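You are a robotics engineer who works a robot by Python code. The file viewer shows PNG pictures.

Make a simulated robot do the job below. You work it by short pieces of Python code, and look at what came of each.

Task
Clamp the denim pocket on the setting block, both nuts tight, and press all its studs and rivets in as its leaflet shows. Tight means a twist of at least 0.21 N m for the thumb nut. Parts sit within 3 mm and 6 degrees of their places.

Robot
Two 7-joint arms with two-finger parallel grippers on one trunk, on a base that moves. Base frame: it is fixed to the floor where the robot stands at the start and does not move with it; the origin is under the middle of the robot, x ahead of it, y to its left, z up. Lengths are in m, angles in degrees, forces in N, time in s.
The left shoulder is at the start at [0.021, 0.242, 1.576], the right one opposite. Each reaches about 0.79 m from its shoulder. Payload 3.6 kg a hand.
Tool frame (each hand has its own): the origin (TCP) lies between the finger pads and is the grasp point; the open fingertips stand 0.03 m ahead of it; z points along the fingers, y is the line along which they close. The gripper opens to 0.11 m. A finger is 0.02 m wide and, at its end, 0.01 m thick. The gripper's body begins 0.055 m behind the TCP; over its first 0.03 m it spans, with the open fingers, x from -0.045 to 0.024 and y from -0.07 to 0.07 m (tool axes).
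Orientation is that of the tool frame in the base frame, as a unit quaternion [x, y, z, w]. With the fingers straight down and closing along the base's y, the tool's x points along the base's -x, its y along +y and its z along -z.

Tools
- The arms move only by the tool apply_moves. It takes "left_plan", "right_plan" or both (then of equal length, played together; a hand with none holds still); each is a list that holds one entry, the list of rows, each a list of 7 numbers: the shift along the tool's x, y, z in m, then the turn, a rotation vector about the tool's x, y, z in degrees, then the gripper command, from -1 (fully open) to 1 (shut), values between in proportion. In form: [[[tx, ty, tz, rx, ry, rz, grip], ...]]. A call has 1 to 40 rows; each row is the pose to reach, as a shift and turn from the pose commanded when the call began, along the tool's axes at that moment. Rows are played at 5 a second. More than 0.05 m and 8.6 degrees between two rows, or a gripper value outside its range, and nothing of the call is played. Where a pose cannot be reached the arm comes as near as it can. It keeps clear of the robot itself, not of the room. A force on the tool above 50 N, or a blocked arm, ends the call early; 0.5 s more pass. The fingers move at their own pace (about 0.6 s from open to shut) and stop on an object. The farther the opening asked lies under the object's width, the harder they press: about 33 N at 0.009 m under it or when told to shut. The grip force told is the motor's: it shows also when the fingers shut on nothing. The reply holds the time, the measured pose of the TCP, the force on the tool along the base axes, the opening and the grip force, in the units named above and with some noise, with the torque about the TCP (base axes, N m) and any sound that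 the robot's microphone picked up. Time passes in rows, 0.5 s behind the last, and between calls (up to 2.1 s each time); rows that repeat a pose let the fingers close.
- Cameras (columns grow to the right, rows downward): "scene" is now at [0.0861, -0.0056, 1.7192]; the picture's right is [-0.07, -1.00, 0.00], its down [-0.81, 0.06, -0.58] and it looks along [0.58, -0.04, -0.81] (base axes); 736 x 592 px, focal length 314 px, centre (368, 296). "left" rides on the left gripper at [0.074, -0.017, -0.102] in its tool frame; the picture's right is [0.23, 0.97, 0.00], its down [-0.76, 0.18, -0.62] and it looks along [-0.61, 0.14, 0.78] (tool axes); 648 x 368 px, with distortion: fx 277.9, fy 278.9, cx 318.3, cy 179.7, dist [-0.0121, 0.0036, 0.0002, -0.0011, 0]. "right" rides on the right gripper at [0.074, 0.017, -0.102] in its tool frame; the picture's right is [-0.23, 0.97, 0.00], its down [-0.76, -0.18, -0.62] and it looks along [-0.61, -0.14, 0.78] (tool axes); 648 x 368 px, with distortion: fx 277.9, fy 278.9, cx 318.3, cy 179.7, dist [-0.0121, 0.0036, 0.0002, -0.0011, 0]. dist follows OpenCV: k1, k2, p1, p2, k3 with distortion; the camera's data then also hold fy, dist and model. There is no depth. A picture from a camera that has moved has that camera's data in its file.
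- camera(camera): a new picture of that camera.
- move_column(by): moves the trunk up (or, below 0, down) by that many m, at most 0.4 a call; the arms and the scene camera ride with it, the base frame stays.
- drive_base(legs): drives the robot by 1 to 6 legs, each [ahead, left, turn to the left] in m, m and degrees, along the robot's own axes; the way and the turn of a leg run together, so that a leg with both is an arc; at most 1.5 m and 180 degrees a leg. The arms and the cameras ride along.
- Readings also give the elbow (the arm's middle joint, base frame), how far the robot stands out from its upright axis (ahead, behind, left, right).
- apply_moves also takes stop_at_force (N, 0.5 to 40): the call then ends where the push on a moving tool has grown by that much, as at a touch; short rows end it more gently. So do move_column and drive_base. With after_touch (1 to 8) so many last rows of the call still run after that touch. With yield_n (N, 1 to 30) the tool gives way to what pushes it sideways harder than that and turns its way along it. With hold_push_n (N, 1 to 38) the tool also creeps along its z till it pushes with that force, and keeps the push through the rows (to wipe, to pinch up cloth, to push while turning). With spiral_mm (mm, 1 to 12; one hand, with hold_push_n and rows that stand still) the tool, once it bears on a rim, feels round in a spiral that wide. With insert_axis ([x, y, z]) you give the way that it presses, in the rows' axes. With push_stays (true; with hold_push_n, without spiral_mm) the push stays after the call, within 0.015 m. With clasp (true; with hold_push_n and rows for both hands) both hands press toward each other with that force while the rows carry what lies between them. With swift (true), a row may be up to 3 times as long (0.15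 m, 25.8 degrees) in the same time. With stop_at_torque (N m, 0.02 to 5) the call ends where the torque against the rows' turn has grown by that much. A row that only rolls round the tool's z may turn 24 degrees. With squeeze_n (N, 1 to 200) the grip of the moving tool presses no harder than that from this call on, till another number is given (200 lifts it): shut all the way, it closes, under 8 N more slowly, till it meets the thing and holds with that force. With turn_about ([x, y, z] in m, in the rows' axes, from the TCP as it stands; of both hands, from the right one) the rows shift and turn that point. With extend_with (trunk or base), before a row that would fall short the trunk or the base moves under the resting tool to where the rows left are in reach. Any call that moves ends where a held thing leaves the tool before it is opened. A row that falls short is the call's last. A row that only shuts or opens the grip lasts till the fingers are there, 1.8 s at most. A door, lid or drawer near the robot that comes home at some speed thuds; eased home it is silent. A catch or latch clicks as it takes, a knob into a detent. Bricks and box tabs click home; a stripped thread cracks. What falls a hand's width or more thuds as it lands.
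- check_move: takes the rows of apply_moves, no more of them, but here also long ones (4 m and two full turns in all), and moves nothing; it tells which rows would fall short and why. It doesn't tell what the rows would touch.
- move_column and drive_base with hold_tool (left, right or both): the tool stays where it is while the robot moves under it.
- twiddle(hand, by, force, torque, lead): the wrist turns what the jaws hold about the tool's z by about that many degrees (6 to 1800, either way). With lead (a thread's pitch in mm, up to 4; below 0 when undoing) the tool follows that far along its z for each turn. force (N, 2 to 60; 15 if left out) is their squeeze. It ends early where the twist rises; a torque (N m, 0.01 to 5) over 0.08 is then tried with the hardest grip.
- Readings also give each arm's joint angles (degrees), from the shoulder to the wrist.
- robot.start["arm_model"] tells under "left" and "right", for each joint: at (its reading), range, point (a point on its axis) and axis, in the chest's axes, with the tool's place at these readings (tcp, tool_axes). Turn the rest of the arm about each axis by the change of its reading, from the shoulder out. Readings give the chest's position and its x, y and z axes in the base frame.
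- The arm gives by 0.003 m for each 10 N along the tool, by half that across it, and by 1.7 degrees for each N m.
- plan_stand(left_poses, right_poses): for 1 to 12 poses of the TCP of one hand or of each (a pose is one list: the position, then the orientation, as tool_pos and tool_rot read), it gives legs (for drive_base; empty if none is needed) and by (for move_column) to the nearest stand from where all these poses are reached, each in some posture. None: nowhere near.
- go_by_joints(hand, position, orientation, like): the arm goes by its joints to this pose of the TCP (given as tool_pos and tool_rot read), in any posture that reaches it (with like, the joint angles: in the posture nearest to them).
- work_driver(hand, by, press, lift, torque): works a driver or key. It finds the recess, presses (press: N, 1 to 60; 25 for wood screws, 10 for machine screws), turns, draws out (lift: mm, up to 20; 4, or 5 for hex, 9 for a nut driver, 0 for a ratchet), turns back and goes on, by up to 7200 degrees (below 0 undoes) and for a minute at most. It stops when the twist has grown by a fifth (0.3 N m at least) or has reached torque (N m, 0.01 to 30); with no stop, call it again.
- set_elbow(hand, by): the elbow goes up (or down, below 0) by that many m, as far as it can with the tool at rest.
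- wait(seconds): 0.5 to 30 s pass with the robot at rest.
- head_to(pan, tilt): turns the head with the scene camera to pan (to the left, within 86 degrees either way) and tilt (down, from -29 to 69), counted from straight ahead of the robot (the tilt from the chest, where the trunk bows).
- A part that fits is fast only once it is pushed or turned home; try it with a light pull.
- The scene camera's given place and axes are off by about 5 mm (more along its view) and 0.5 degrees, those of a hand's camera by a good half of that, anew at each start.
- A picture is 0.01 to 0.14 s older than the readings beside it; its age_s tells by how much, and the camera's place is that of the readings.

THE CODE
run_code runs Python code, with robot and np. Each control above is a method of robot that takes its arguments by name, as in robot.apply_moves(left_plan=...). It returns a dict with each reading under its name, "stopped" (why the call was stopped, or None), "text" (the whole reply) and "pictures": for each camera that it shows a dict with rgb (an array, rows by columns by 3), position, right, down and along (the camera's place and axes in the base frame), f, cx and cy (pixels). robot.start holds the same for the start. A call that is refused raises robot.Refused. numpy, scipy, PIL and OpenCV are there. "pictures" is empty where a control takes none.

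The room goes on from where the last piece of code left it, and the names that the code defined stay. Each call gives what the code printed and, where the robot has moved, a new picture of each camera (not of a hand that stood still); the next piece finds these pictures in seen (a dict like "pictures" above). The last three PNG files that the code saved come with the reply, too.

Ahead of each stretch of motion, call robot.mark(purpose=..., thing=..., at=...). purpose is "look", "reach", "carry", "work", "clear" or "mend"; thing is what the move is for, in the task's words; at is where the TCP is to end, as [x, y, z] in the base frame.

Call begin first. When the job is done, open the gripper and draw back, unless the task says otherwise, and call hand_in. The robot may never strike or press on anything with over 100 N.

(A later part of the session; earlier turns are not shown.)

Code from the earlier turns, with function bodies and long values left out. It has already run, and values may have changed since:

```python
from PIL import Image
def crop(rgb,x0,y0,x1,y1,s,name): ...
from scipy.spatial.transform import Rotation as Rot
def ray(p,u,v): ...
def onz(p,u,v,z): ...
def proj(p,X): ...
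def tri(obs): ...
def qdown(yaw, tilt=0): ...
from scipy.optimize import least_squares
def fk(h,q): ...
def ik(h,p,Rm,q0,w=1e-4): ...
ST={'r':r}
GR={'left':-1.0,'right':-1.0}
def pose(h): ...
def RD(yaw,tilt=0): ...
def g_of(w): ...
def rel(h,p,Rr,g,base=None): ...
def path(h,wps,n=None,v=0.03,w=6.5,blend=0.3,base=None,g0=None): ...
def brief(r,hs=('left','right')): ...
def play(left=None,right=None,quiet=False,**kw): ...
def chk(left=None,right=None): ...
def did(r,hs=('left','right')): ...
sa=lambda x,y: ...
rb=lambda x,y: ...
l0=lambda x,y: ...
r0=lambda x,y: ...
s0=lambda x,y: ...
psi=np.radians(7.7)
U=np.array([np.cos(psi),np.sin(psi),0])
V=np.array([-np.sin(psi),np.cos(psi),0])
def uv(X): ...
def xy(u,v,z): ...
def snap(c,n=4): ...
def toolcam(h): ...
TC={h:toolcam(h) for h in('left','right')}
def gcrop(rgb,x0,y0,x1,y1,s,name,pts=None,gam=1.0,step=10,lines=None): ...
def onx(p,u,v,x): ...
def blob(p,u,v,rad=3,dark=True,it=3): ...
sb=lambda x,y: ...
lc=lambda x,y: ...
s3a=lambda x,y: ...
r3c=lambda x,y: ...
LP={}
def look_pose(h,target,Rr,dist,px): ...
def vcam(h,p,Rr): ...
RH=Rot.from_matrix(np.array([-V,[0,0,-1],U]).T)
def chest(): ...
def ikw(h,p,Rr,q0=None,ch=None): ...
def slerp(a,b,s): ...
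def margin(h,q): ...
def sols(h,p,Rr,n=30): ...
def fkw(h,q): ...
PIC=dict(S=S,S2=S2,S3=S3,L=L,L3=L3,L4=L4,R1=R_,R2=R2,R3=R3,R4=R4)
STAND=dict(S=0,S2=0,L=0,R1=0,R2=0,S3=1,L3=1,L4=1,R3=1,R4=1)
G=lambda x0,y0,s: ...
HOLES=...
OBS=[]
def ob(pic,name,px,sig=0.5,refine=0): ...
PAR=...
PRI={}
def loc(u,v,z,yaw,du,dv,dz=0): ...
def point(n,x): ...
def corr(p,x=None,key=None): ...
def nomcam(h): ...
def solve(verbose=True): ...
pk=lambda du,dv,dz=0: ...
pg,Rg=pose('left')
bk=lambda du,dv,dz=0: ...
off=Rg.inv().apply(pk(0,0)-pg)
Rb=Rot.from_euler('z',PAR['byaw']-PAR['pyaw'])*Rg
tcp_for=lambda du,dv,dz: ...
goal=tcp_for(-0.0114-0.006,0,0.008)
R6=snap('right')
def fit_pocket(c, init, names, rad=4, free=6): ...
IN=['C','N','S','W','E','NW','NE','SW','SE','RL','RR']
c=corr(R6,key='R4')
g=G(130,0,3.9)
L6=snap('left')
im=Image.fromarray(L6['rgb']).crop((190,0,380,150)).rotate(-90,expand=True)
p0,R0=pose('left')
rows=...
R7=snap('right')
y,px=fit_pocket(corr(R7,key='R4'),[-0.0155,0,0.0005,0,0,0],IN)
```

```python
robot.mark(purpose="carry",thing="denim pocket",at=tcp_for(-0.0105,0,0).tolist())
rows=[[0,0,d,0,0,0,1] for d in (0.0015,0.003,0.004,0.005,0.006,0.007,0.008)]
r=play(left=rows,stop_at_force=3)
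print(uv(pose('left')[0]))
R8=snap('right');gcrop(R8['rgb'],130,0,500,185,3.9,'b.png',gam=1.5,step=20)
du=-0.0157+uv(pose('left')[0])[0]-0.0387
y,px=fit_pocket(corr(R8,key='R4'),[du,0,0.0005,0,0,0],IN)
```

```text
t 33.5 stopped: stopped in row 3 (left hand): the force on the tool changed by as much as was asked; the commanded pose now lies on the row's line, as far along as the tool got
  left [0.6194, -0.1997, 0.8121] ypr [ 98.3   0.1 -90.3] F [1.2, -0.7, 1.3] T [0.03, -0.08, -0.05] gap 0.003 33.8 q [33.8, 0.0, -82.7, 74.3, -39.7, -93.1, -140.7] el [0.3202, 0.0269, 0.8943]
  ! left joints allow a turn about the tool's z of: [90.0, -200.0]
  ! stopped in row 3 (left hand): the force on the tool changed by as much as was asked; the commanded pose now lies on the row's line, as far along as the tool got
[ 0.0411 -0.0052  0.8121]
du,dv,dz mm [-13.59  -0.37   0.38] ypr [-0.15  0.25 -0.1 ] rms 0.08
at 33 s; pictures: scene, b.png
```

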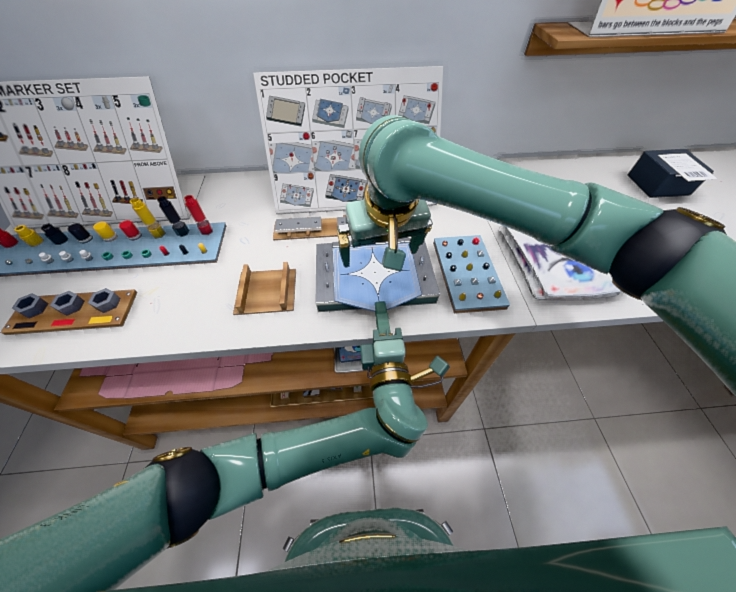

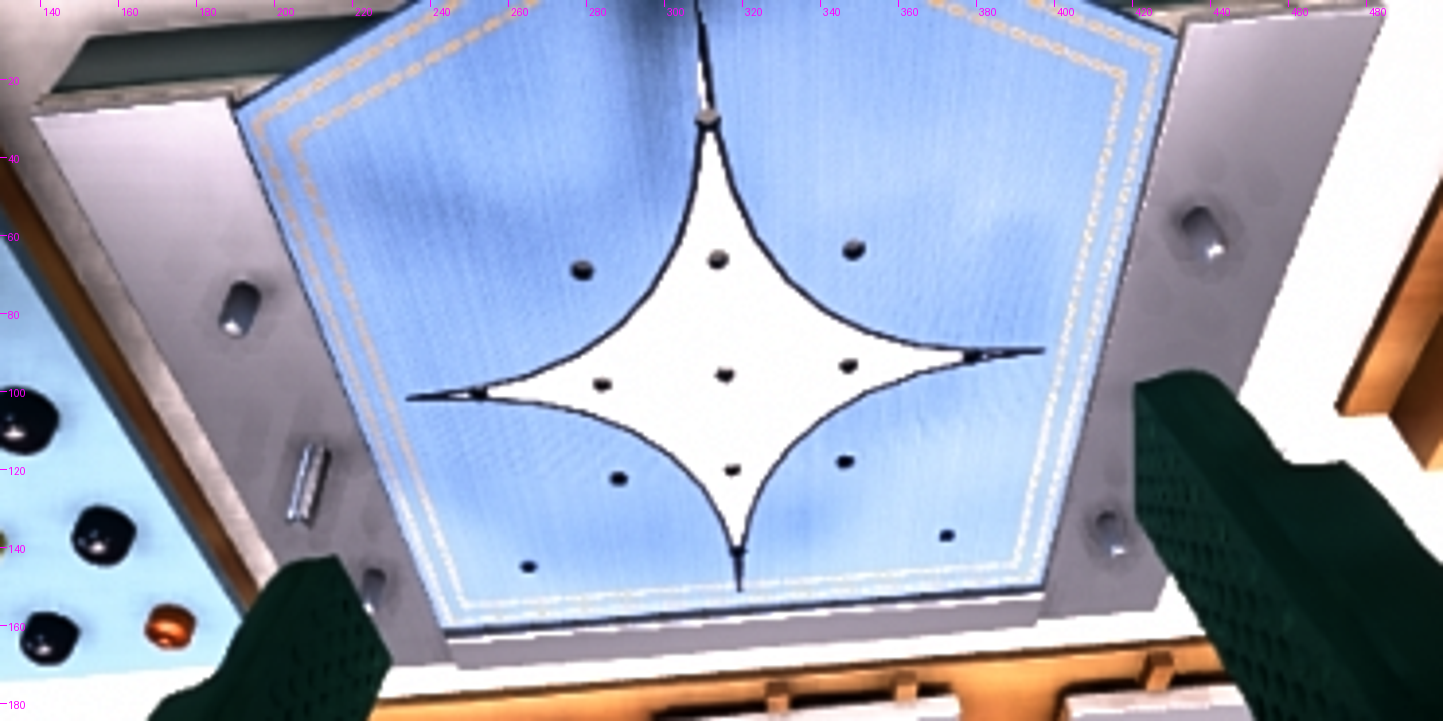

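```python
r=play(left=[[0,0,0.0006,0,0,0,1],[0,0,0.0012,0,0,0,1]],stop_at_force=6)
robot.mark(purpose="clear",thing="denim pocket",at=xy(-0.03,0.0,0.83).tolist())
p0,R0=pose('left');go=g_of(0.018)
rows=[[0,0,0,0,0,0,go]]*2+path('left',[(p0-U*0.045,None,None),(p0-U*0.07+V*0.03+[0,0,0.04],None,g_of(0.03))],g0=go,v=0.02)
r=play(left=rows)
R9=snap('right');gcrop(R9['rgb'],130,0,500,185,3.9,'b.png',gam=1.5,step=20)
y,px=fit_pocket(corr(R9,key='R4'),[-0.0126,0,0.0005,0,0,0],IN)
c,A=chest();chB=(c+0.18*U,A)
for yw in(-90,90):
    print('yaw',yw);out=[]
    for q,el in sols('left',xy(0.04,0.19,0.95),RD(7.7+yw),20):
        q2=q;ms=[margin('left',q)]
        for p_,y_ in((xy(0.328,0.164,0.87),yw),(xy(0.328,0.164,0.825),yw),(xy(0.328,0.164,0.88),yw),(xy(0.25,0.13,0.89),yw/2),(xy(0.163,0.095,0.89),0),(xy(0.163,0.095,0.845),0)):
            q2,e,el2=ikw('left',p_,RD(7.7+y_),q2,chB);ms.append(margin('left',q2) if e<1e-3 else -1)
        out.append((round(min(ms)),q.round(0).tolist(),uv(el).round(2).tolist(),q2.round(0).tolist()))
    for o in sorted(out,reverse=True)[:8]:print(o)
```

```text
t 34.1 stopped: None
  left [0.6196, -0.1996, 0.8122] ypr [ 98.3   0.1 -90.3] F [-0.3, 0.1, 2.2] T [0.04, -0.07, 0.0] gap 0.003 33.1 q [33.8, 0.0, -82.6, 74.4, -39.7, -93.1, -140.7] el [0.3202, 0.0269, 0.8943]
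  ! left joints allow a turn about the tool's z of: [90.0, -200.0]
t 37.0 stopped: None
  left [0.5465, -0.1796, 0.8519] ypr [ 98.3   0.1 -90.1] F [0.4, 1.0, -0.9] T [0.0, 0.0, 0.01] gap 0.0302 0.0 q [26.6, 8.6, -83.4, 96.9, -40.0, -101.5, -148.9] el [0.2802, 0.0736, 0.8791]
  ! left joints allow a turn about the tool's z of: [90.0, -300.0]
du,dv,dz mm [-13.21  -0.19   0.06] ypr [-0.14  0.44 -0.12] rms 0.08
yaw -90
(34, [77.0, 33.0, -68.0, 105.0, 121.0, -130.0, 23.0], [-0.1, 0.44, 1.08], [81.0, 22.0, -95.0, 104.0, 102.0, -100.0, 115.0])
(28, [98.0, 36.0, -95.0, 105.0, 120.0, -102.0, 11.0], [-0.09, 0.45, 1.17], [101.0, 16.0, -119.0, 104.0, 105.0, -73.0, 109.0])
(26, [72.0, 31.0, -61.0, 105.0, 123.0, -138.0, 27.0], [-0.1, 0.43, 1.06], [76.0, 22.0, -89.0, 104.0, 101.0, -106.0, 116.0])
(22, [70.0, 30.0, -59.0, 105.0, 124.0, -142.0, 29.0], [-0.1, 0.42, 1.05], [78.0, 22.0, -91.0, 104.0, 101.0, -104.0, 116.0])
(19, [69.0, 30.0, -57.0, 105.0, 125.0, -145.0, 31.0], [-0.11, 0.42, 1.05], [73.0, 22.0, -86.0, 104.0, 101.0, -110.0, 117.0])
(-1, [126.0, 25.0, -133.0, 105.0, -88.0, 66.0, 137.0], [-0.09, 0.4, 1.29], [109.0, 8.0, -144.0, 79.0, -36.0, 57.0, 169.0])
(-1, [92.0, 36.0, -88.0, 105.0, -131.0, 109.0, 124.0], [-0.09, 0.45, 1.14], [61.0, 16.0, -60.0, 83.0, -161.0, 135.0, 169.0])
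(-1, [89.0, 36.0, -84.0, 105.0, -134.0, 113.0, 122.0], [-0.09, 0.45, 1.13], [61.0, 16.0, -60.0, 83.0, -161.0, 135.0, 169.0])
yaw 90
(33, [99.0, 36.0, -96.0, 105.0, -123.0, 101.0, -52.0], [-0.09, 0.45, 1.17], [97.0, 18.0, -114.0, 104.0, -120.0, 78.0, -114.0])
(30, [104.0, 35.0, -103.0, 105.0, -117.0, 95.0, -49.0], [-0.09, 0.44, 1.19], [100.0, 16.0, -117.0, 104.0, -117.0, 75.0, -112.0])
(24, [86.0, 36.0, -79.0, 105.0, -139.0, 117.0, -61.0], [-0.09, 0.45, 1.12], [86.0, 21.0, -101.0, 104.0, -134.0, 93.0, -122.0])
(17, [124.0, 26.0, -130.0, 105.0, -91.0, 69.0, -43.0], [-0.09, 0.41, 1.28], [107.0, 12.0, -127.0, 104.0, -107.0, 63.0, -108.0])
(10, [77.0, 34.0, -68.0, 105.0, -152.0, 129.0, -70.0], [-0.1, 0.44, 1.08], [80.0, 22.0, -93.0, 104.0, -142.0, 102.0, -128.0])
(3, [130.0, 22.0, -138.0, 105.0, 131.0, -61.0, 169.0], [-0.09, 0.39, 1.31], [100.0, 16.0, -117.0, 104.0, 105.0, -75.0, 110.0])
at 37 s; pictures: scene, left, b.png
```

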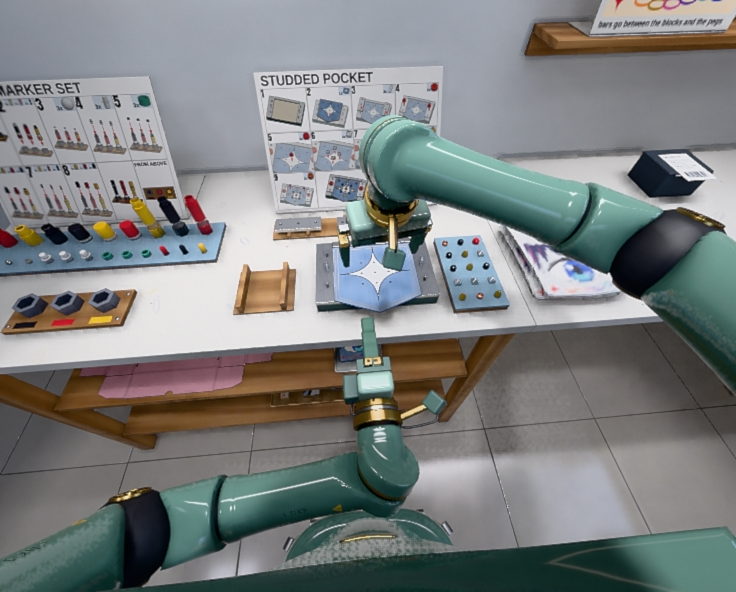

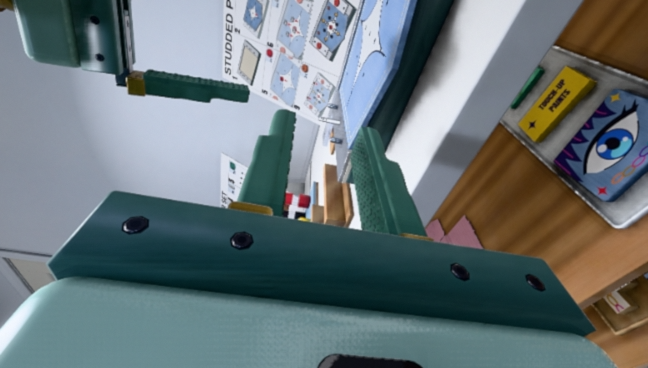

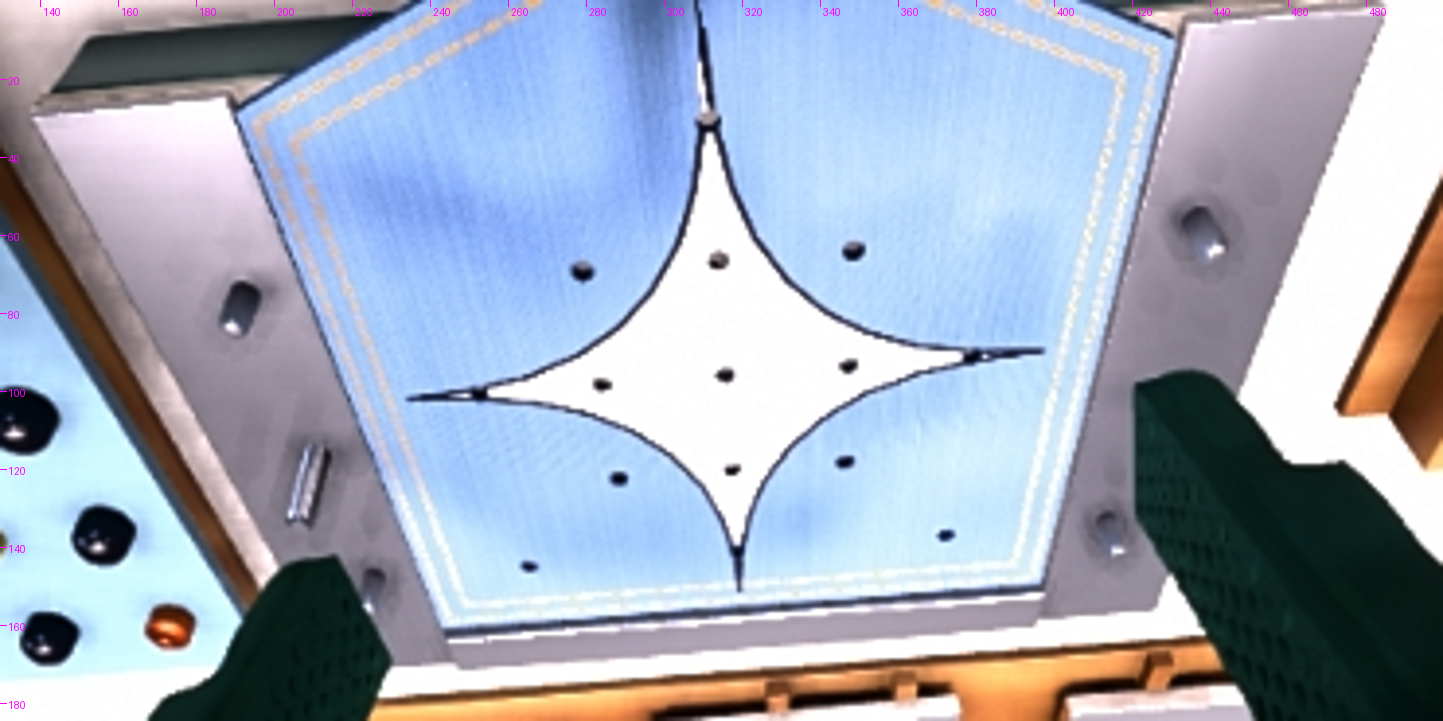

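```python
q0=np.array(ST['r']['left_joint angles'])
for yw,like in((-90,[77,33,-68,105,121,-130,23]),(90,[99,36,-96,105,-123,101,-52])):
    q1,e,_=ikw('left',xy(0.07,0.20,0.94),RD(7.7+yw),like);print(q1.round(0),e)
    for s in np.linspace(0,1,11):
        p,Rr,pts=fkw('left',q0+(q1-q0)*s);z=Rr.apply([0,0,1]);print('  ',uv(p).round(3),np.array([z@U,z@V,z[2]]).round(2),'wrist',uv(pts[5]).round(2),'cam',uv(p+Rr.apply([0.074,-0.017,-0.102])).round(2))
print(uv(pose('right')[0]),uv(R9['position']))
```

```text
[  75.   32.  -66.   97.  118. -130.   16.] 2.085551497315083e-08
   [-0.029  0.024  0.852] [1.   0.01 0.  ] wrist [-0.22  0.02  0.85] cam [-0.13 -0.05  0.87]
   [0.007 0.054 0.829] [ 0.98  0.09 -0.16] wrist [-0.18  0.04  0.86] cam [-0.08 -0.02  0.88]
   [0.038 0.084 0.813] [ 0.94  0.16 -0.31] wrist [-0.14  0.05  0.87] cam [-0.03  0.02  0.89]
   [0.061 0.113 0.803] [ 0.86  0.23 -0.46] wrist [-0.1   0.07  0.89] cam [0.01 0.06 0.91]
   [0.078 0.139 0.801] [ 0.76  0.27 -0.59] wrist [-0.07  0.09  0.91] cam [0.05 0.1  0.92]
   [0.088 0.16  0.806] [ 0.64  0.29 -0.71] wrist [-0.03  0.1   0.94] cam [0.07 0.15 0.93]
   [0.093 0.177 0.818] [ 0.52  0.29 -0.81] wrist [-0.    0.12  0.97] cam [0.09 0.19 0.94]
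   [0.094 0.189 0.838] [ 0.38  0.25 -0.89] wrist [0.02 0.14 1.01] cam [0.09 0.22 0.96]
   [0.09  0.196 0.865] [ 0.25  0.18 -0.95] wrist [0.04 0.16 1.05] cam [0.08 0.25 0.98]
   [0.082 0.199 0.899] [ 0.12  0.1  -0.99] wrist [0.06 0.18 1.09] cam [0.07 0.26 1.01]
   [0.07 0.2  0.94] [ 0.  0. -1.] wrist [0.07 0.2  1.13] cam [0.05 0.27 1.04]
[  98.   35.  -97.   97. -122.  100.  -57.] 2.495394371213703e-08
   [-0.029  0.024  0.852] [1.   0.01 0.  ] wrist [-0.22  0.02  0.85] cam [-0.13 -0.05  0.87]
   [ 0.    -0.013  0.879] [ 0.96 -0.26  0.11] wrist [-0.18  0.04  0.86] cam [-0.12 -0.05  0.9 ]
   [ 0.013 -0.048  0.903] [ 0.83 -0.53  0.18] wrist [-0.14  0.05  0.87] cam [-0.11 -0.04  0.93]
   [ 0.013 -0.075  0.918] [ 0.63 -0.76  0.17] wrist [-0.11  0.07  0.89] cam [-0.1  -0.03  0.95]
   [ 0.006 -0.087  0.919] [ 0.41 -0.91  0.06] wrist [-0.07  0.09  0.91] cam [-0.09 -0.02  0.96]
   [ 0.001 -0.08   0.908] [ 0.21 -0.97 -0.14] wrist [-0.04  0.1   0.93] cam [-0.07  0.    0.97]
   [ 0.004 -0.052  0.892] [ 0.06 -0.92 -0.39] wrist [-0.01  0.12  0.97] cam [-0.05  0.02  0.99]
   [ 0.018 -0.004  0.88 ] [-0.01 -0.77 -0.64] wrist [0.02 0.14 1.  ] cam [-0.02  0.03  1.  ]
   [0.038 0.059 0.882] [-0.02 -0.54 -0.84] wrist [0.04 0.16 1.04] cam [0.01 0.05 1.01]
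   [0.058 0.13  0.902] [-0.   -0.27 -0.96] wrist [0.06 0.18 1.08] cam [0.05 0.08 1.02]
   [0.07 0.2  0.94] [ 0. -0. -1.] wrist [0.07 0.2  1.13] cam [0.09 0.13 1.04]
[ 0.0996 -0.0063  0.9376] [ 0.0007 -0.0065  1.0178]
at 37 s; pictures: none, as the robot has not moved
```

```python
def densepath(h,poses,grips,n):
    """follow a dense list of poses with eased timing"""
    p0,R0=pose(h);Ps=[p0]+[a for a,b in poses];Rs=[R0]+[b for a,b in poses];Gs=[GR[h]]+list(grips)
    seg=[max(np.linalg.norm(Ps[i+1]-Ps[i])/0.03,np.degrees((Rs[i].inv()*Rs[i+1]).magnitude())/6.5,1e-3) for i in range(len(poses))]
    T=np.r_[0,np.cumsum(seg)];rows=[];a=0.12
    for k in range(1,n+1):
        s=k/n;e=(s*s/(2*a) if s<a else (s-a/2 if s<1-a else 1-a-(1-s)**2/(2*a)))/(1-a)
        t=e*T[-1];i=min(np.searchsorted(T,t,side='right')-1,len(seg)-1);f=(t-T[i])/seg[i]
        rows.append(rel(h,Ps[i]+(Ps[i+1]-Ps[i])*f,slerp(Rs[i],Rs[i+1],f),Gs[i]+(Gs[i+1]-Gs[i])*f))
    return rows
q1,e,_=ikw('left',xy(0.10,0.21,0.93),RD(7.7-90),[77,33,-68,105,121,-130,23])
ps=[];ss=np.linspace(0,1,21)[1:]
for s in ss:
    p,Rr,_=fkw('left',q0+(q1-q0)*s);a=uv(p)
    z=0.852+(0.93-0.852)*np.sin(s*np.pi/2)
    ps.append((xy(-0.029+0.129*s,0.024+0.186*np.sin(s*np.pi/2),z),Rr))
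ps[-1]=(xy(0.10,0.21,0.93),RD(7.7-90))
Lr=densepath('left',ps,[g_of(0.03+0.04*s) for s in ss],28)
print(chk(left=Lr))
# right: pose such that after the 0.175 m drive the camera faces the leaflet
Rl=RD(7.7+12,36)
pr=look_pose('right',LP['FA'],Rl,0.25,(275,75));print('TCP',uv(pr),'tips',[uv(pr+Rl.apply([0,s*0.065,0.03])) for s in(1,-1)],'cam',uv(pr+Rl.apply(TC['right']['position'])))
print(proj(vcam('right',pr,Rl),[LP['FA'],LP['s6']]))
Rr_=path('right',[(pr-0.175*U,Rl,None)],n=28);print(chk(Lr,Rr_))
```

```text
left hand would fall short: row 20, 21, 22, 23, 24, 25, 26, 27, 28 (row 20: the arm would meet the robot's body; short by 0.006 m and 7.0 degrees; another posture of the arm reaches the last pose; with extend_with the robot looks for a place from which the rows are in reach)
TCP [ 0.3367 -0.0877  0.9375] tips [array([ 0.3404, -0.0205,  0.9132]), array([ 0.3675, -0.1476,  0.9132])] cam [ 0.215  -0.0968  0.9776]
[[275.0189  75.0013]
 [474.5486 142.1182]]
left hand would fall short: row 20, 21, 22, 23, 24, 25, 26, 27, 28 (row 20: the arm would meet the robot's body; short by 0.006 m and 7.0 degrees; another posture of the arm reaches the last pose; with extend_with the robot looks for a place from which the rows are in reach)
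at 37 s; pictures: scene
```

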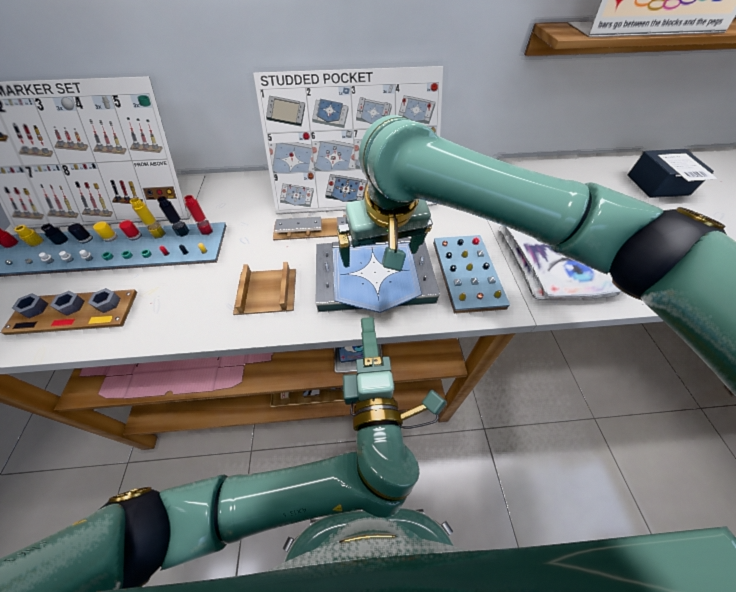

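```python
p0,R0=pose('left')
ps=[]
for s in ss:
    ps.append((xy(-0.029+0.129*s,0.024+0.176*np.sin(s*np.pi/2),0.852+(0.93-0.852)*np.sin(s*np.pi/2)),slerp(R0,RD(7.7+90),s)))
Lr=densepath('left',ps,[g_of(0.03+0.04*s) for s in ss],20)
Rr_=path('right',[(pr-0.175*U,Rl,None)],n=20)
print(chk(Lr,Rr_))
q=q0
for p,Rr in ps[1::2]:
    q,e,el=ikw('left',p,Rr,q);print(q.round(0),round(e,4),uv(el).round(2))
c,A=chest();chB=(c+0.175*U,A)
for p_,y_ in((xy(0.328,0.164,0.87),90),(xy(0.328,0.164,0.825),90),(xy(0.25,0.13,0.89),135),(xy(0.163,0.095,0.89),180),(xy(0.163,0.095,0.845),180)):
    q,e,el=ikw('left',p_,RD(7.7+y_),q,chB);print(q.round(0),round(e,4),uv(el).round(2))
```

```text
every row is in reach
[  27.   14.  -79.  108.  -28. -101. -158.] 0.0 [-0.26  0.33  0.88]
[  28.   17.  -73.  117.  -14. -102. -166.] 0.0 [-0.25  0.35  0.89]
[  31.   20.  -67.  123.    4. -108. -169.] 0.0 [-0.24  0.37  0.9 ]
[  35.   23.  -62.  126.   23. -115. -169.] 0.0 [-0.21  0.39  0.91]
[  39.   25.  -55.  126.   42. -121. -169.] 0.0 [-0.2   0.4   0.93]
[  43.   25.  -49.  123.   60. -129. -168.] 0.0 [-0.18  0.4   0.94]
[  48.   25.  -45.  118.   77. -135. -166.] 0.0 [-0.16  0.4   0.96]
[  54.   25.  -45.  110.   92. -140. -164.] 0.0 [-0.14  0.4   0.98]
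[  60.   25.  -47.  100.  104. -142. -163.] 0.0 [-0.12  0.4   1.01]
[  66.   23.  -50.   89.  115. -145. -164.] 0.0 [-0.1   0.39  1.03]
[  57.   -0.  -26.   70.   91. -161. -169.] 0.0326 [0.07 0.27 0.99]
[  62.   11.  -52.   71.   90. -134. -169.] 0.0549 [0.07 0.32 1.  ]
[  64.   16.  -57.   88.  105. -137. -117.] 0.0 [0.08 0.35 1.01]
[  68.   20.  -72.  106.  110. -129.  -55.] 0.0 [0.08 0.37 1.03]
[  62.   19.  -72.  103.  100. -125.  -61.] 0.0 [0.06 0.36 1.  ]
at 37 s; pictures: scene
```

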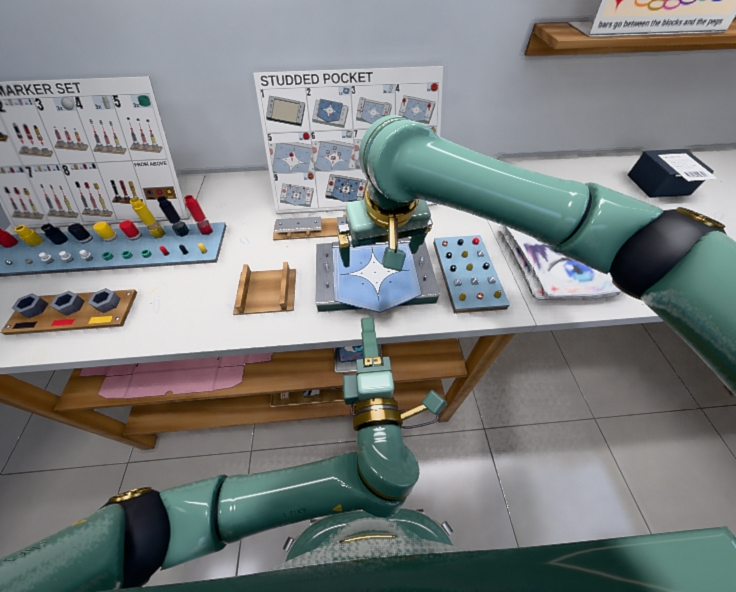

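```python
c,A=chest();dB=0.18*U+0.12*V;chB=(c+dB,A)
print('centre',uv(np.r_[ST['r']['robot x, y, heading'][:2],0]+dB),'shoulder',uv(chB[0]+A@np.array([0.0194,-0.2416,0])))
q=np.array(ST['r']['right_joint angles'])
q,e,el=ikw('right',pr,Rl,q,chB);print('look',q.round(0),round(e,4))
for n,p_,y_ in(('bar2',xy(0.327,0.016,0.88),90),('bar2',xy(0.327,0.016,0.825),90),('boltR',xy(0.163,-0.1,0.89),0),('boltR',xy(0.163,-0.1,0.845),0),('bar1',xy(0.328,0.164,0.88),90),('bar1',xy(0.328,0.164,0.825),90),('boltL',xy(0.163,0.095,0.89),0),('boltL',xy(0.163,0.095,0.845),0),('nut',xy(0.332,-0.124,0.825),0),('trayN',xy(0.07,-0.17,0.88),0),('trayN',xy(0.07,-0.25,0.84),0),('trayF',xy(0.22,-0.25,0.84),0),('SS',xy(0.094,0,0.87),0)):
    q,e,el=ikw('right',p_,RD(7.7+y_),q,chB);print(n,q.round(0),round(e,4),uv(el).round(2))
Rrest=Rot.from_rotvec(np.array([0,0,-80]),degrees=True)*Rot.from_rotvec(V*np.radians(20))*RH
prest=xy(0.08,0.31,0.93)
print(proj(vcam('left',prest,Rrest),[bk(0,0),bk(0,0.1),bk(0,-0.1),bk(-0.07,0),bk(0.045,0)]))
Lr=path('left',[(prest-dB,Rrest,g_of(0.11))],n=16)
Rr_=path('right',[(pr-dB,Rl,None)],n=16)
print(chk(Lr,Rr_))
```

```text
centre [-0.2555  0.1698  0.    ] shoulder [-0.1811 -0.0743  1.1747]
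look [ 62.  49. -55. 103.  72. -83.  59.] 0.0
bar2 [  75.   21.  -68.   69.  103. -115.   -9.] 0.0 [ 0.1  -0.16  1.06]
bar2 [  70.   19.  -68.   64.   95. -107.  -16.] 0.0 [ 0.09 -0.15  1.04]
boltR [  73.   59.  -77.  118.  108. -106.   91.] 0.0 [-0.01 -0.33  1.1 ]
boltR [  67.   58.  -78.  115.   99. -100.   88.] 0.0 [-0.02 -0.32  1.08]
bar1 [  83.   -2.  -80.   48.  105. -105.   -8.] 0.0 [ 0.12 -0.04  1.09]
bar1 [ 79.  -5. -82.  40.  99. -97. -16.] 0.0 [ 0.11 -0.02  1.07]
boltL [ 91.  26. -99. 109. 109. -97. 114.] 0.0 [ 0.11 -0.18  1.13]
boltL [  86.   25. -101.  106.  102.  -93.  112.] 0.0 [ 0.1  -0.18  1.1 ]
nut [ 83.  36. -93.  64. 109. -87.  55.] 0.0 [ 0.08 -0.23  1.1 ]
trayN [ 82.  82. -96. 134.  99. -90.  81.] 0.0 [-0.11 -0.38  1.15]
trayN [ 78.  89. -99. 123.  94. -77.  59.] 0.0 [-0.15 -0.39  1.16]
trayF [ 83.  66. -95.  91. 107. -84.  51.] 0.0 [-0.03 -0.35  1.13]
SS [  87.   46. -102.  130.   99.  -96.  115.] 0.0 [ 0.05 -0.28  1.12]
[[313.1139  47.4136]
 [334.8033  85.629 ]
 [296.7829  18.6925]
 [327.2706  -4.9233]
 [305.6567  74.9812]]
every row is in reach
at 37 s; pictures: scene
```

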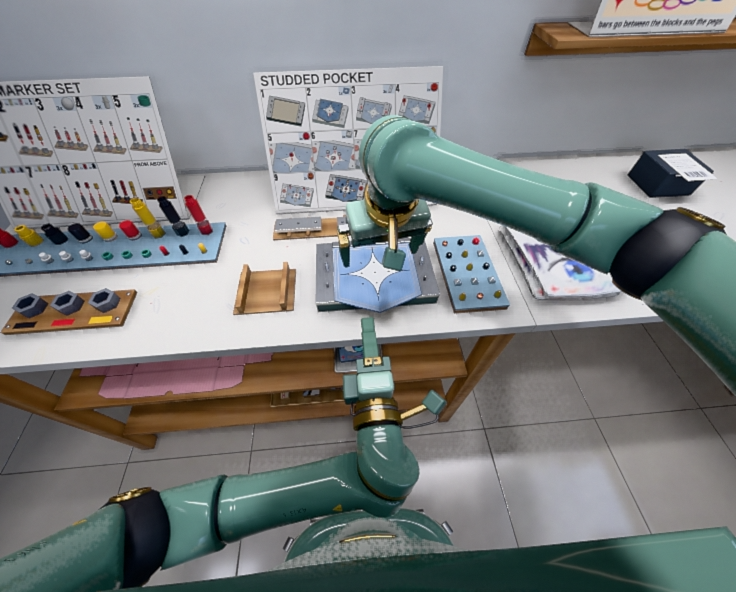

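```python
Rrest=Rot.from_rotvec(np.array([0,0,-90]),degrees=True)*Rot.from_rotvec(V*np.radians(20))*RH
Lr=path('left',[(prest-dB,Rrest,g_of(0.11))],n=18)
Rr_=path('right',[(pr-dB,Rl,None)],n=18)
t=chk(Lr,Rr_);print(t)
if 'every row' in t:
    robot.mark(purpose="reach",thing="clamp bars, passing the leaflet",at=pr.tolist())
    play(Lr,Rr_)
    r=did(robot.drive_base(legs=[[0.18,0.12,0]]))
    print(uv(pose('right')[0]),uv(pose('left')[0]))
    R10=snap('right',6)
    im=Image.fromarray(R10['rgb']).crop((200,0,460,200)).rotate(180);im.resize((260*5,200*5),Image.LANCZOS).save('a.png')
```

```text
every row is in reach
t 41.1 stopped: None
  left [0.4526, -0.0239, 0.932] ypr [  7.4   0.  -70.2] F [-0.2, -0.7, 0.5] T [0.0, 0.02, -0.01] gap 0.1097 0.1 q [112.7, 63.5, -147.4, 126.3, -157.0, -30.5, -43.2] el [0.3032, 0.3304, 1.1874]
  right [0.7613, -0.3866, 0.9381] ypr [ 19.5 -36.    0.3] F [0.0, 0.1, -0.5] T [0.04, 0.0, -0.02] gap 0.1103 0.1 q [64.0, 50.1, -58.3, 103.3, 72.2, -80.2, 58.9] el [0.4599, -0.6374, 1.0654]
  ! left joints allow a turn about the tool's z of: [130.0, -210.0]
  ! right joints allow a turn about the tool's z of: [120.0, -230.0]
t 44.0 stopped: None
  left [0.618, 0.1155, 0.9305] ypr [  7.4   0.  -70.2] F [0.1, -0.4, 0.4] T [0.0, 0.04, 0.01] gap 0.1097 0.1 q [112.5, 63.3, -147.2, 126.1, -156.9, -30.6, -43.3] el [0.4666, 0.4727, 1.1884]
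  right [0.9248, -0.246, 0.9388] ypr [ 19.5 -36.    0.3] F [0.4, -0.4, 0.4] T [-0.02, 0.03, 0.01] gap 0.1103 0.1 q [64.0, 50.1, -58.3, 103.3, 72.2, -80.3, 58.9] el [0.6268, -0.4957, 1.0611]
  base [0.3047, -0.0673, 7.6] chest [0.3589, -0.0618, 1.1774] [0.9796, 0.1269, -0.1557] out [0.632, 0.319, 0.59, 0.542] head [-4.2, 54.2] trunk [-0.291, 0.472]
[ 0.3375 -0.0921  0.9388] [0.0819 0.3073 0.9305]
at 44 s; pictures: scene, right, left, a.png
```

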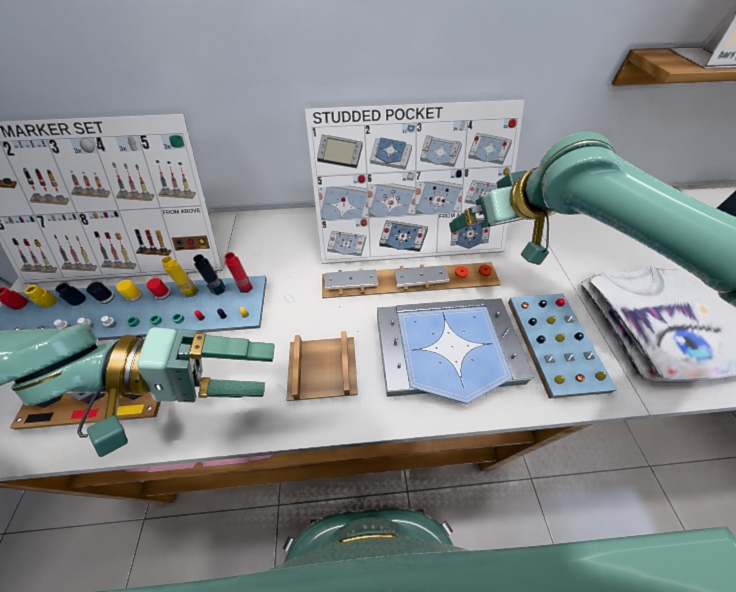

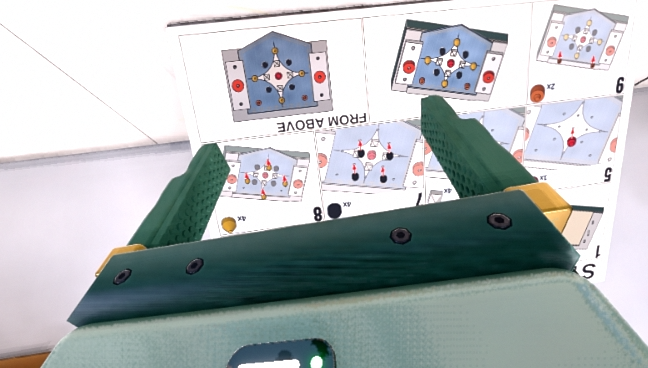

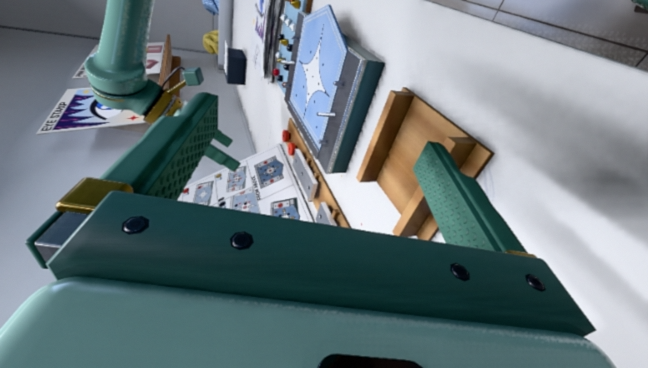

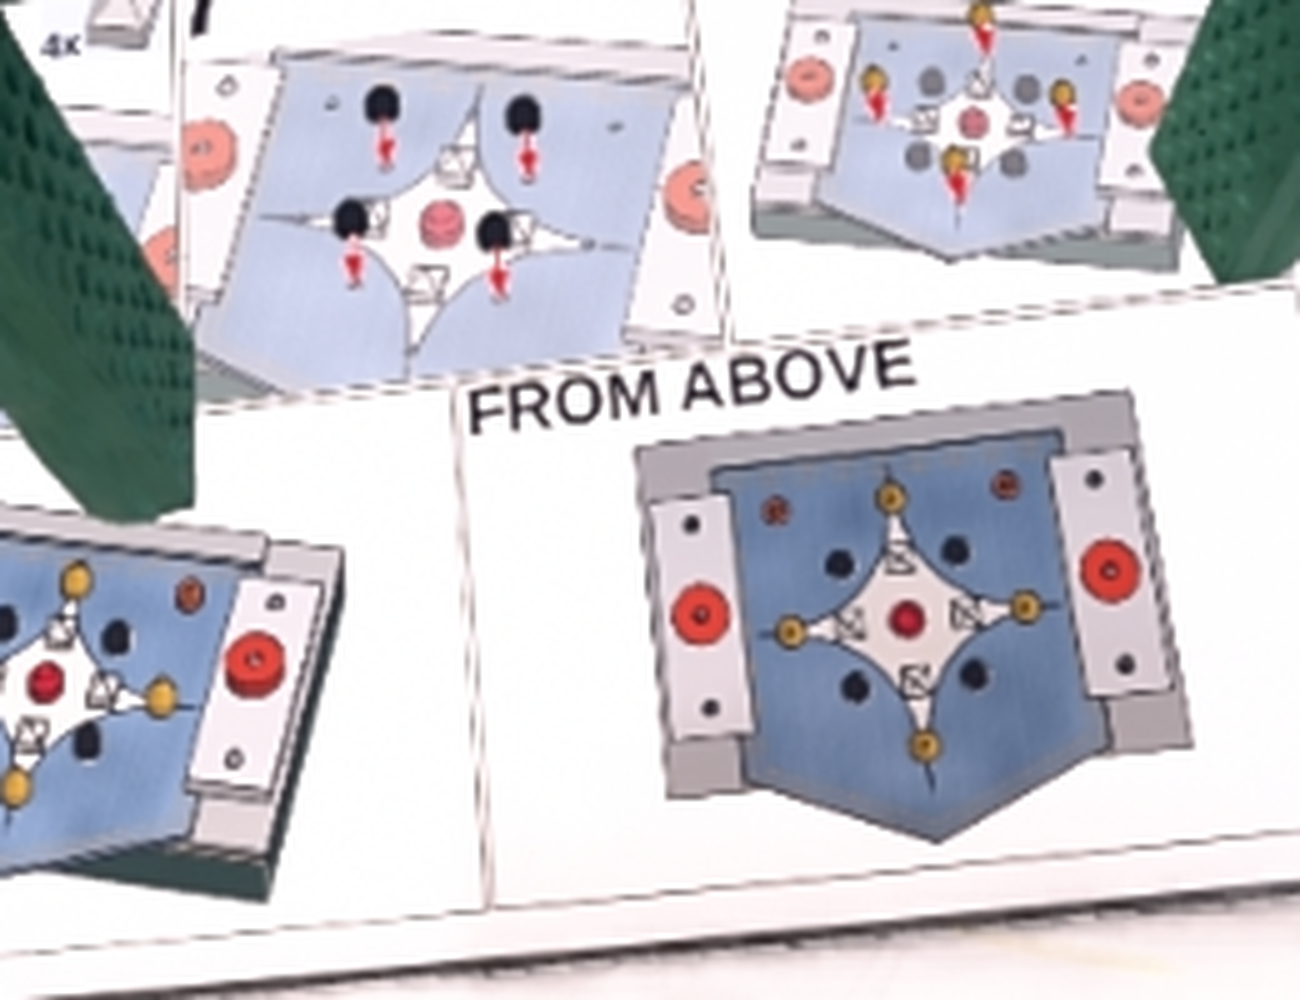

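```python
S10=snap('scene',6);L10=snap('left',6)
gcrop(S10['rgb'],315,255,510,305,7.5,'a.png')
gcrop(S10['rgb'],370,285,625,410,5.8,'b.png')
gcrop(L10['rgb'],255,0,400,235,5.5,'c.png',gam=0.8)
```

```text
at 44 s; pictures: a.png, b.png, c.png
```

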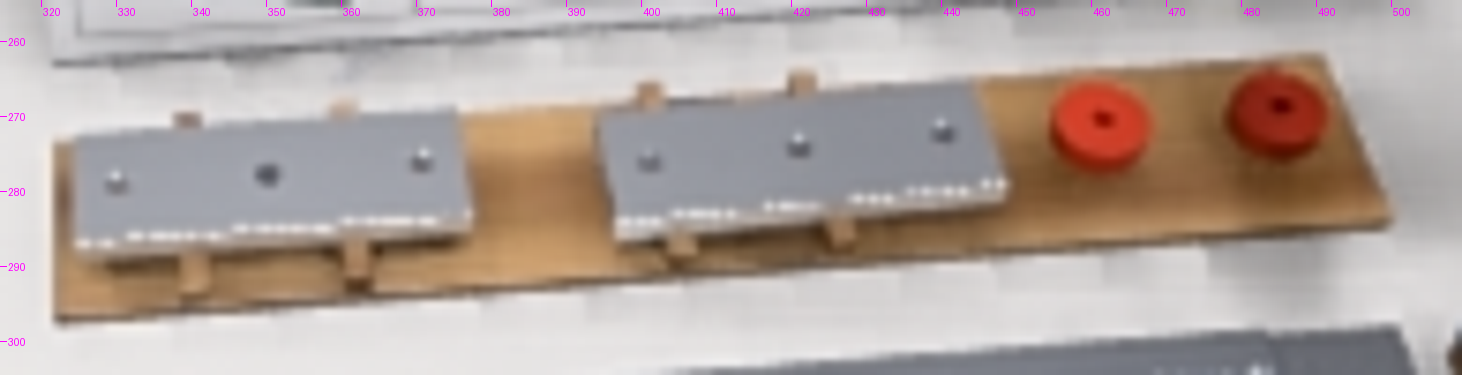

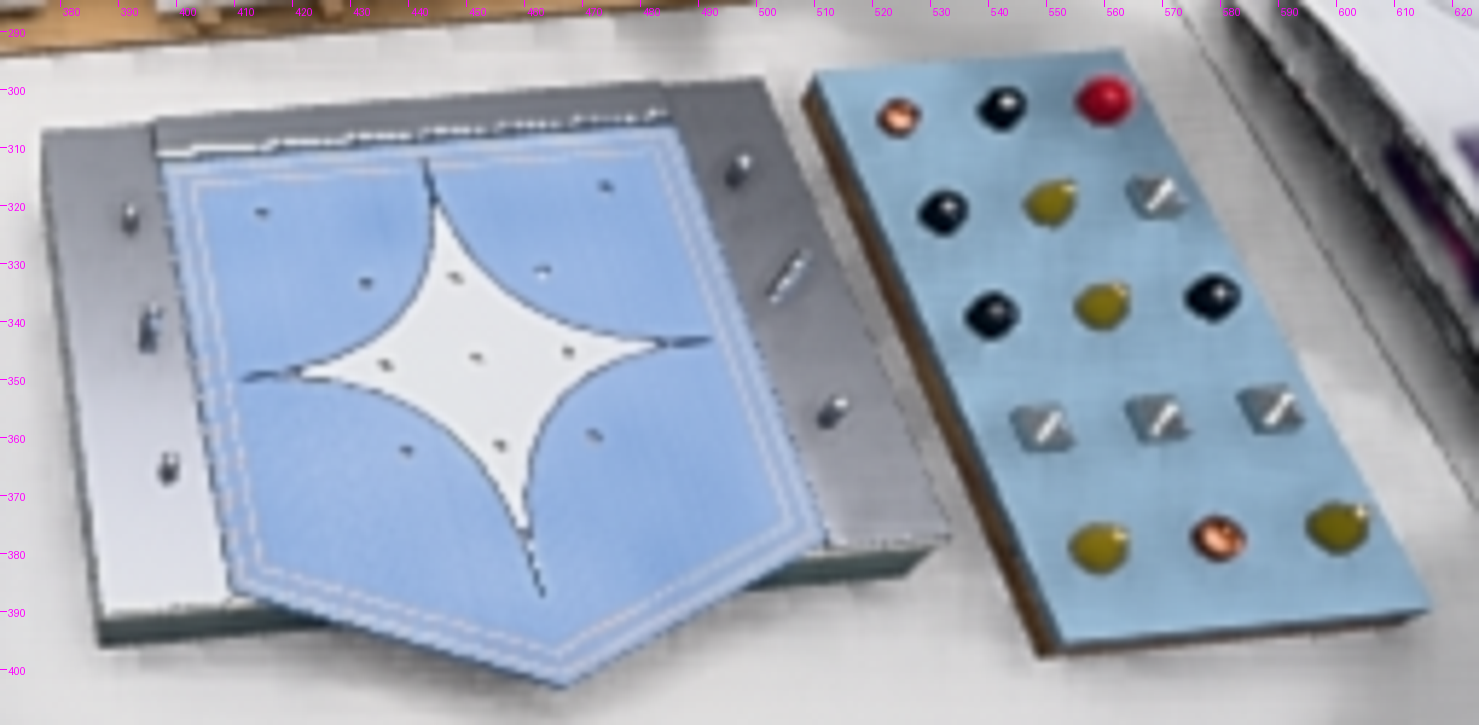

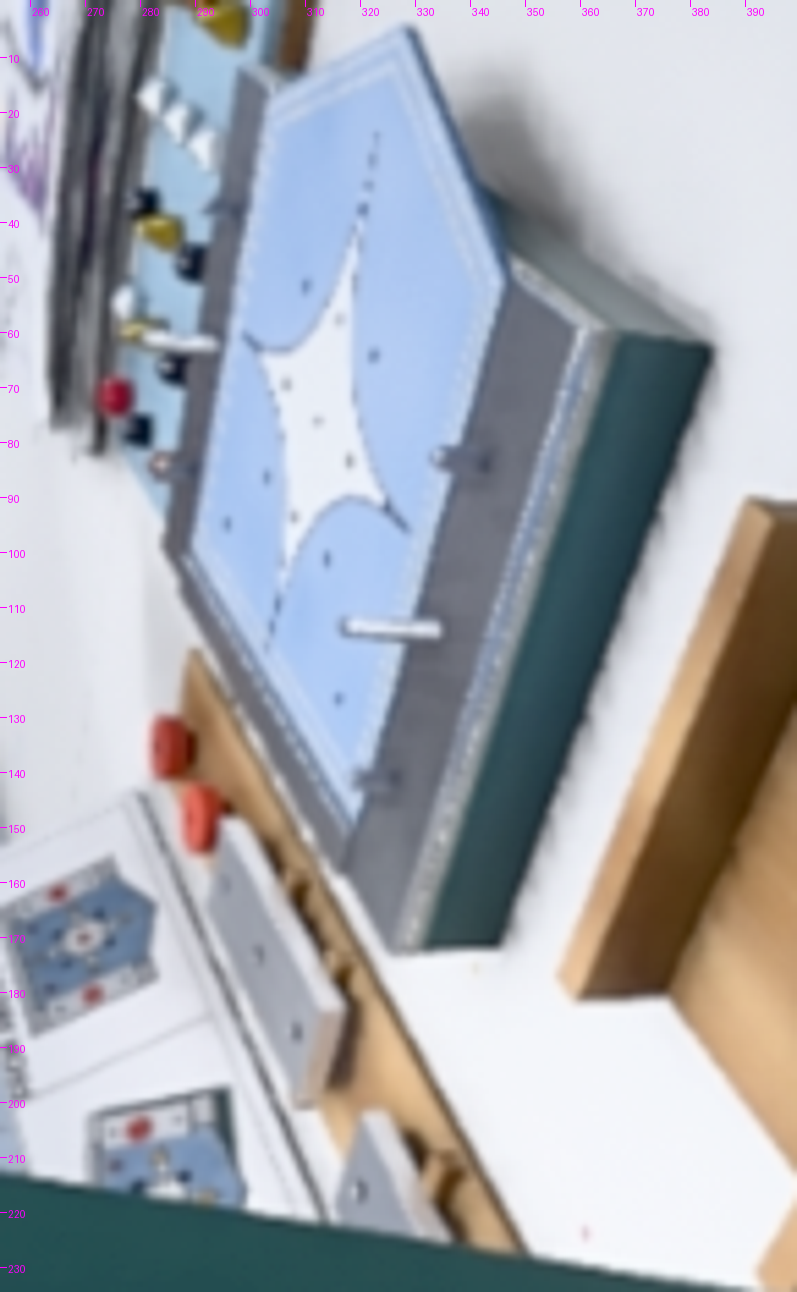

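```python
def addpic(k,p,st=0.0004,sr=0.08):
    PIC[k]=p;STAND[k]=1
    for i in range(3):PAR[f'{k}_t{i}']=0.;PRI[f'{k}_t{i}']=st;PAR[f'{k}_r{i}']=0.;PRI[f'{k}_r{i}']=np.radians(sr)
_point0=point
PAR.update(qu=PAR['bu']-0.0132,qv=PAR['bv']-0.0002,qz=PAR['bz'],qyaw=PAR['byaw']-0.002)
def point(n,x):
    if n.startswith('q.'):
        k=n[2:]
        d={'tip':(-x['pt'],0)}.get(k) or (HOLES[k][0]*x['a'],HOLES[k][1]*x['a'])
        return loc(x['qu'],x['qv'],x['qz'],x['qyaw'],*d)
    return _point0(n,x)
def auto(k,names,rad,sig,key=None):
    c=corr(PIC[k],key=key or k)
    for n in names:
        q=proj(c,point(n,PAR));b=blob(PIC[k],*q,rad)
        OBS.append((k,n,np.array(b),sig))
addpic('S10',S10);addpic('L10',L10);addpic('R9',R9)
auto('R9',['q.'+k for k in IN],4,0.25,key='R4')
g=G(370,285,5.8)
for k,c in dict(C=(476,357),N=(455,277),S=(500,445),W=(386,365),E=(568,351),NW=(365,283),NE=(543,270),SW=(406,450),SE=(594,435),RL=(262,212),RR=(606,186)).items():ob('S10','q.'+k,g(*c),0.3,2)
for k,c in {'b.FLo':(42,131),'b.FRo':(762,78),'b.NRo':(950,538),'b.botL':(100,646),'b.botR':(906,574),'b.pNL':(168,476),'b.pFL':(129,227),'b.pNR':(826,420),'b.pFR':(734,179),'b.tR':(801,259),'q.tip':(564,686)}.items():ob('S10',k,g(*c),0.6)
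g=G(315,255,7.5)
for k,c in {'b1.2':(116,182),'b1.1':(267,175),'b1.0':(421,161),'b2.2':(650,161),'b2.1':(798,146),'b2.0':(943,131),'n1':(1103,119),'n2':(1281,106)}.items():ob('S10',k,g(*c),0.35)
g=G(255,0,5.5)
for k,c in dict(SE=(306,286),S=(339,319),SW=(374,356),C=(318,421),W=(349,461),E=(286,385),NE=(267,477),N=(295,517),NW=(327,559),RL=(338,699),RR=(227,524)).items():ob('L10','q.'+k,g(*c),0.3,2)
for k,c in {'b.tL':(343,626),'b.tR':(142,338),'b.botL':(713,347),'b2.2':(297,1032),'b2.1':(259,954),'b1.0':(360,1191),'q.tip':(405,27),'n2':(157,746),'n1':(188,818)}.items():ob('L10',k,g(*c),0.6)
SD=solve()
b2=np.mean([point(f'b2.{i}',PAR) for i in range(3)],0);d=point('b2.2',PAR)-point('b2.0',PAR);y2=np.degrees(np.arctan2(d[1],d[0]));print(uv(b2),y2)
rows=path('right',[(b2+[0,0,0.085]-0.01*U,RD(y2-15,5),g_of(0.07)),(b2+[0,0,0.058],RD(y2),g_of(0.064))],blend=0.5)
t=chk(right=rows);print(len(rows),t)
```

```text
S3 rms 0.24 []
L3 rms 0.12 []
R4 rms 0.21 []
R3 rms 0.34 []
R2 rms 0.27 []
S2 rms 0.45 [('p.E', [-1.3, -1.7])]
L rms 0.13 []
L4 rms 0.75 []
R9 rms 0.11 []
S10 rms 0.21 []
L10 rms 0.63 [('q.S', [2.0, 2.1]), ('q.E', [0.9, -0.8]), ('q.N', [1.7, 0.3])]
finger right 1 1 0.1103 [-0.1  0.8]
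finger right -1 1 0.1103 [ 0.1 -0. ]
finger right 1 -1 0.1103 [ 0.1 -0.1]
finger right -1 -1 0.1103 [-0.1 -0.4]
finger left 1 -1 0.1101 [ 0.1 -0.1]
finger left -1 -1 0.1101 [-0.3  0.4]
finger left 1 1 0.1101 [-0.  -0.2]
finger left -1 1 0.1101 [-0.9  0.2]
finger left 1 -1 0.0199 [ 0.1 -0. ]
finger left 1 1 0.0199 [0.4 0. ]
finger left -1 1 0.0199 [-0. -0.]
{'pu': '140.0±0.7', 'pv': '226.5±0.5', 'pz': '814.4±0.6', 'pyaw': '59.5±1.8', 'a': '28.0±0.1', 'pf': '77.1±0.5', 'pw': '84.6±0.5', 'pw2': '84.3±0.4', 'pn': '64.3±0.5', 'pt': '98.1±0.5', 'pth': '3.7±0.9', 'bu': '164.0±0.6', 'bv': '-3.1±0.4', 'bz': '814.6±0.6', 'byaw': '6.9±1.8', 'bn': '79.7±0.3', 'bf': '79.9±0.6', 'wo': '120.9±0.3', 'wi': '85.7±0.3', 'pd': '42.0±0.3', 'pV': '98.1±0.3', 'bh': '22.7±0.6', 'su': '65.7±1.1', 'sd': '2.4±1.0', 'bH': '32.6±0.6', 'n1u': '332.1±1.2', 'n1v': '-72.0±0.6', 'n1z': '801.4±1.0', 'n2u': '332.5±1.2', 'n2v': '-123.8±0.7', 'n2z': '801.3±1.0', 'b2.0u': '330.1±1.4', 'b2.0v': '-25.3±0.6', 'b2.0z': '801.3±1.1', 'b2.1u': '328.1±1.1', 'b2.1v': '16.6±0.6', 'b2.1z': '801.8±0.9', 'b2.2u': '326.3±1.1', 'b2.2v': '58.6±0.6', 'b2.2z': '801.8±0.9', 'b1.0u': '330.8±1.2', 'b1.0v': '123.5±0.6', 'b1.0z': '802.3±0.9', 'b1.1u': '330.8±1.6', 'b1.1v': '165.7±0.8', 'b1.1z': '801.8±1.2', 'b1.2u': '331.0±1.5', 'b1.2v': '207.8±0.9', 'b1.2z': '801.9±1.2', 'scenet0': '-4.5±1.6', 'scener0': '2.8±2.4', 'scenet1': '-3.2±1.5', 'scener1': '3.2±2.5', 'scenet2': '10.0±1.2', 'scener2': '3.2±1.8', 'leftt0': '-3.6±0.3', 'leftr0': '-1.7±1.8', 'leftt1': '0.5±0.4', 'leftr1': '3.0±1.8', 'leftt2': '1.4±0.7', 'leftr2': '-1.5±1.7', 'rightt0': '0.7±0.3', 'rightr0': '2.1±1.5', 'rightt1': '0.9±0.4', 'rightr1': '0.4±1.6', 'rightt2': '-2.8±0.6', 'rightr2': '-1.3±1.3', 'st0': '-0.6±0.8', 'st1': '-0.7±1.3', 'st2': '-0.8±1.7', 'fw': '-0.3±0.1',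 'fz': '0.1±0.4', 'fy': '1.1±0.2', 'qu': '151.2±0.6', 'qv': '-3.9±0.4', 'qz': '814.1±0.6', 'qyaw': '4.8±2.3'}
[0.3282 0.0166 0.8016] 100.28624867090306
18 every row is in reach
at 44 s; pictures: scene
```

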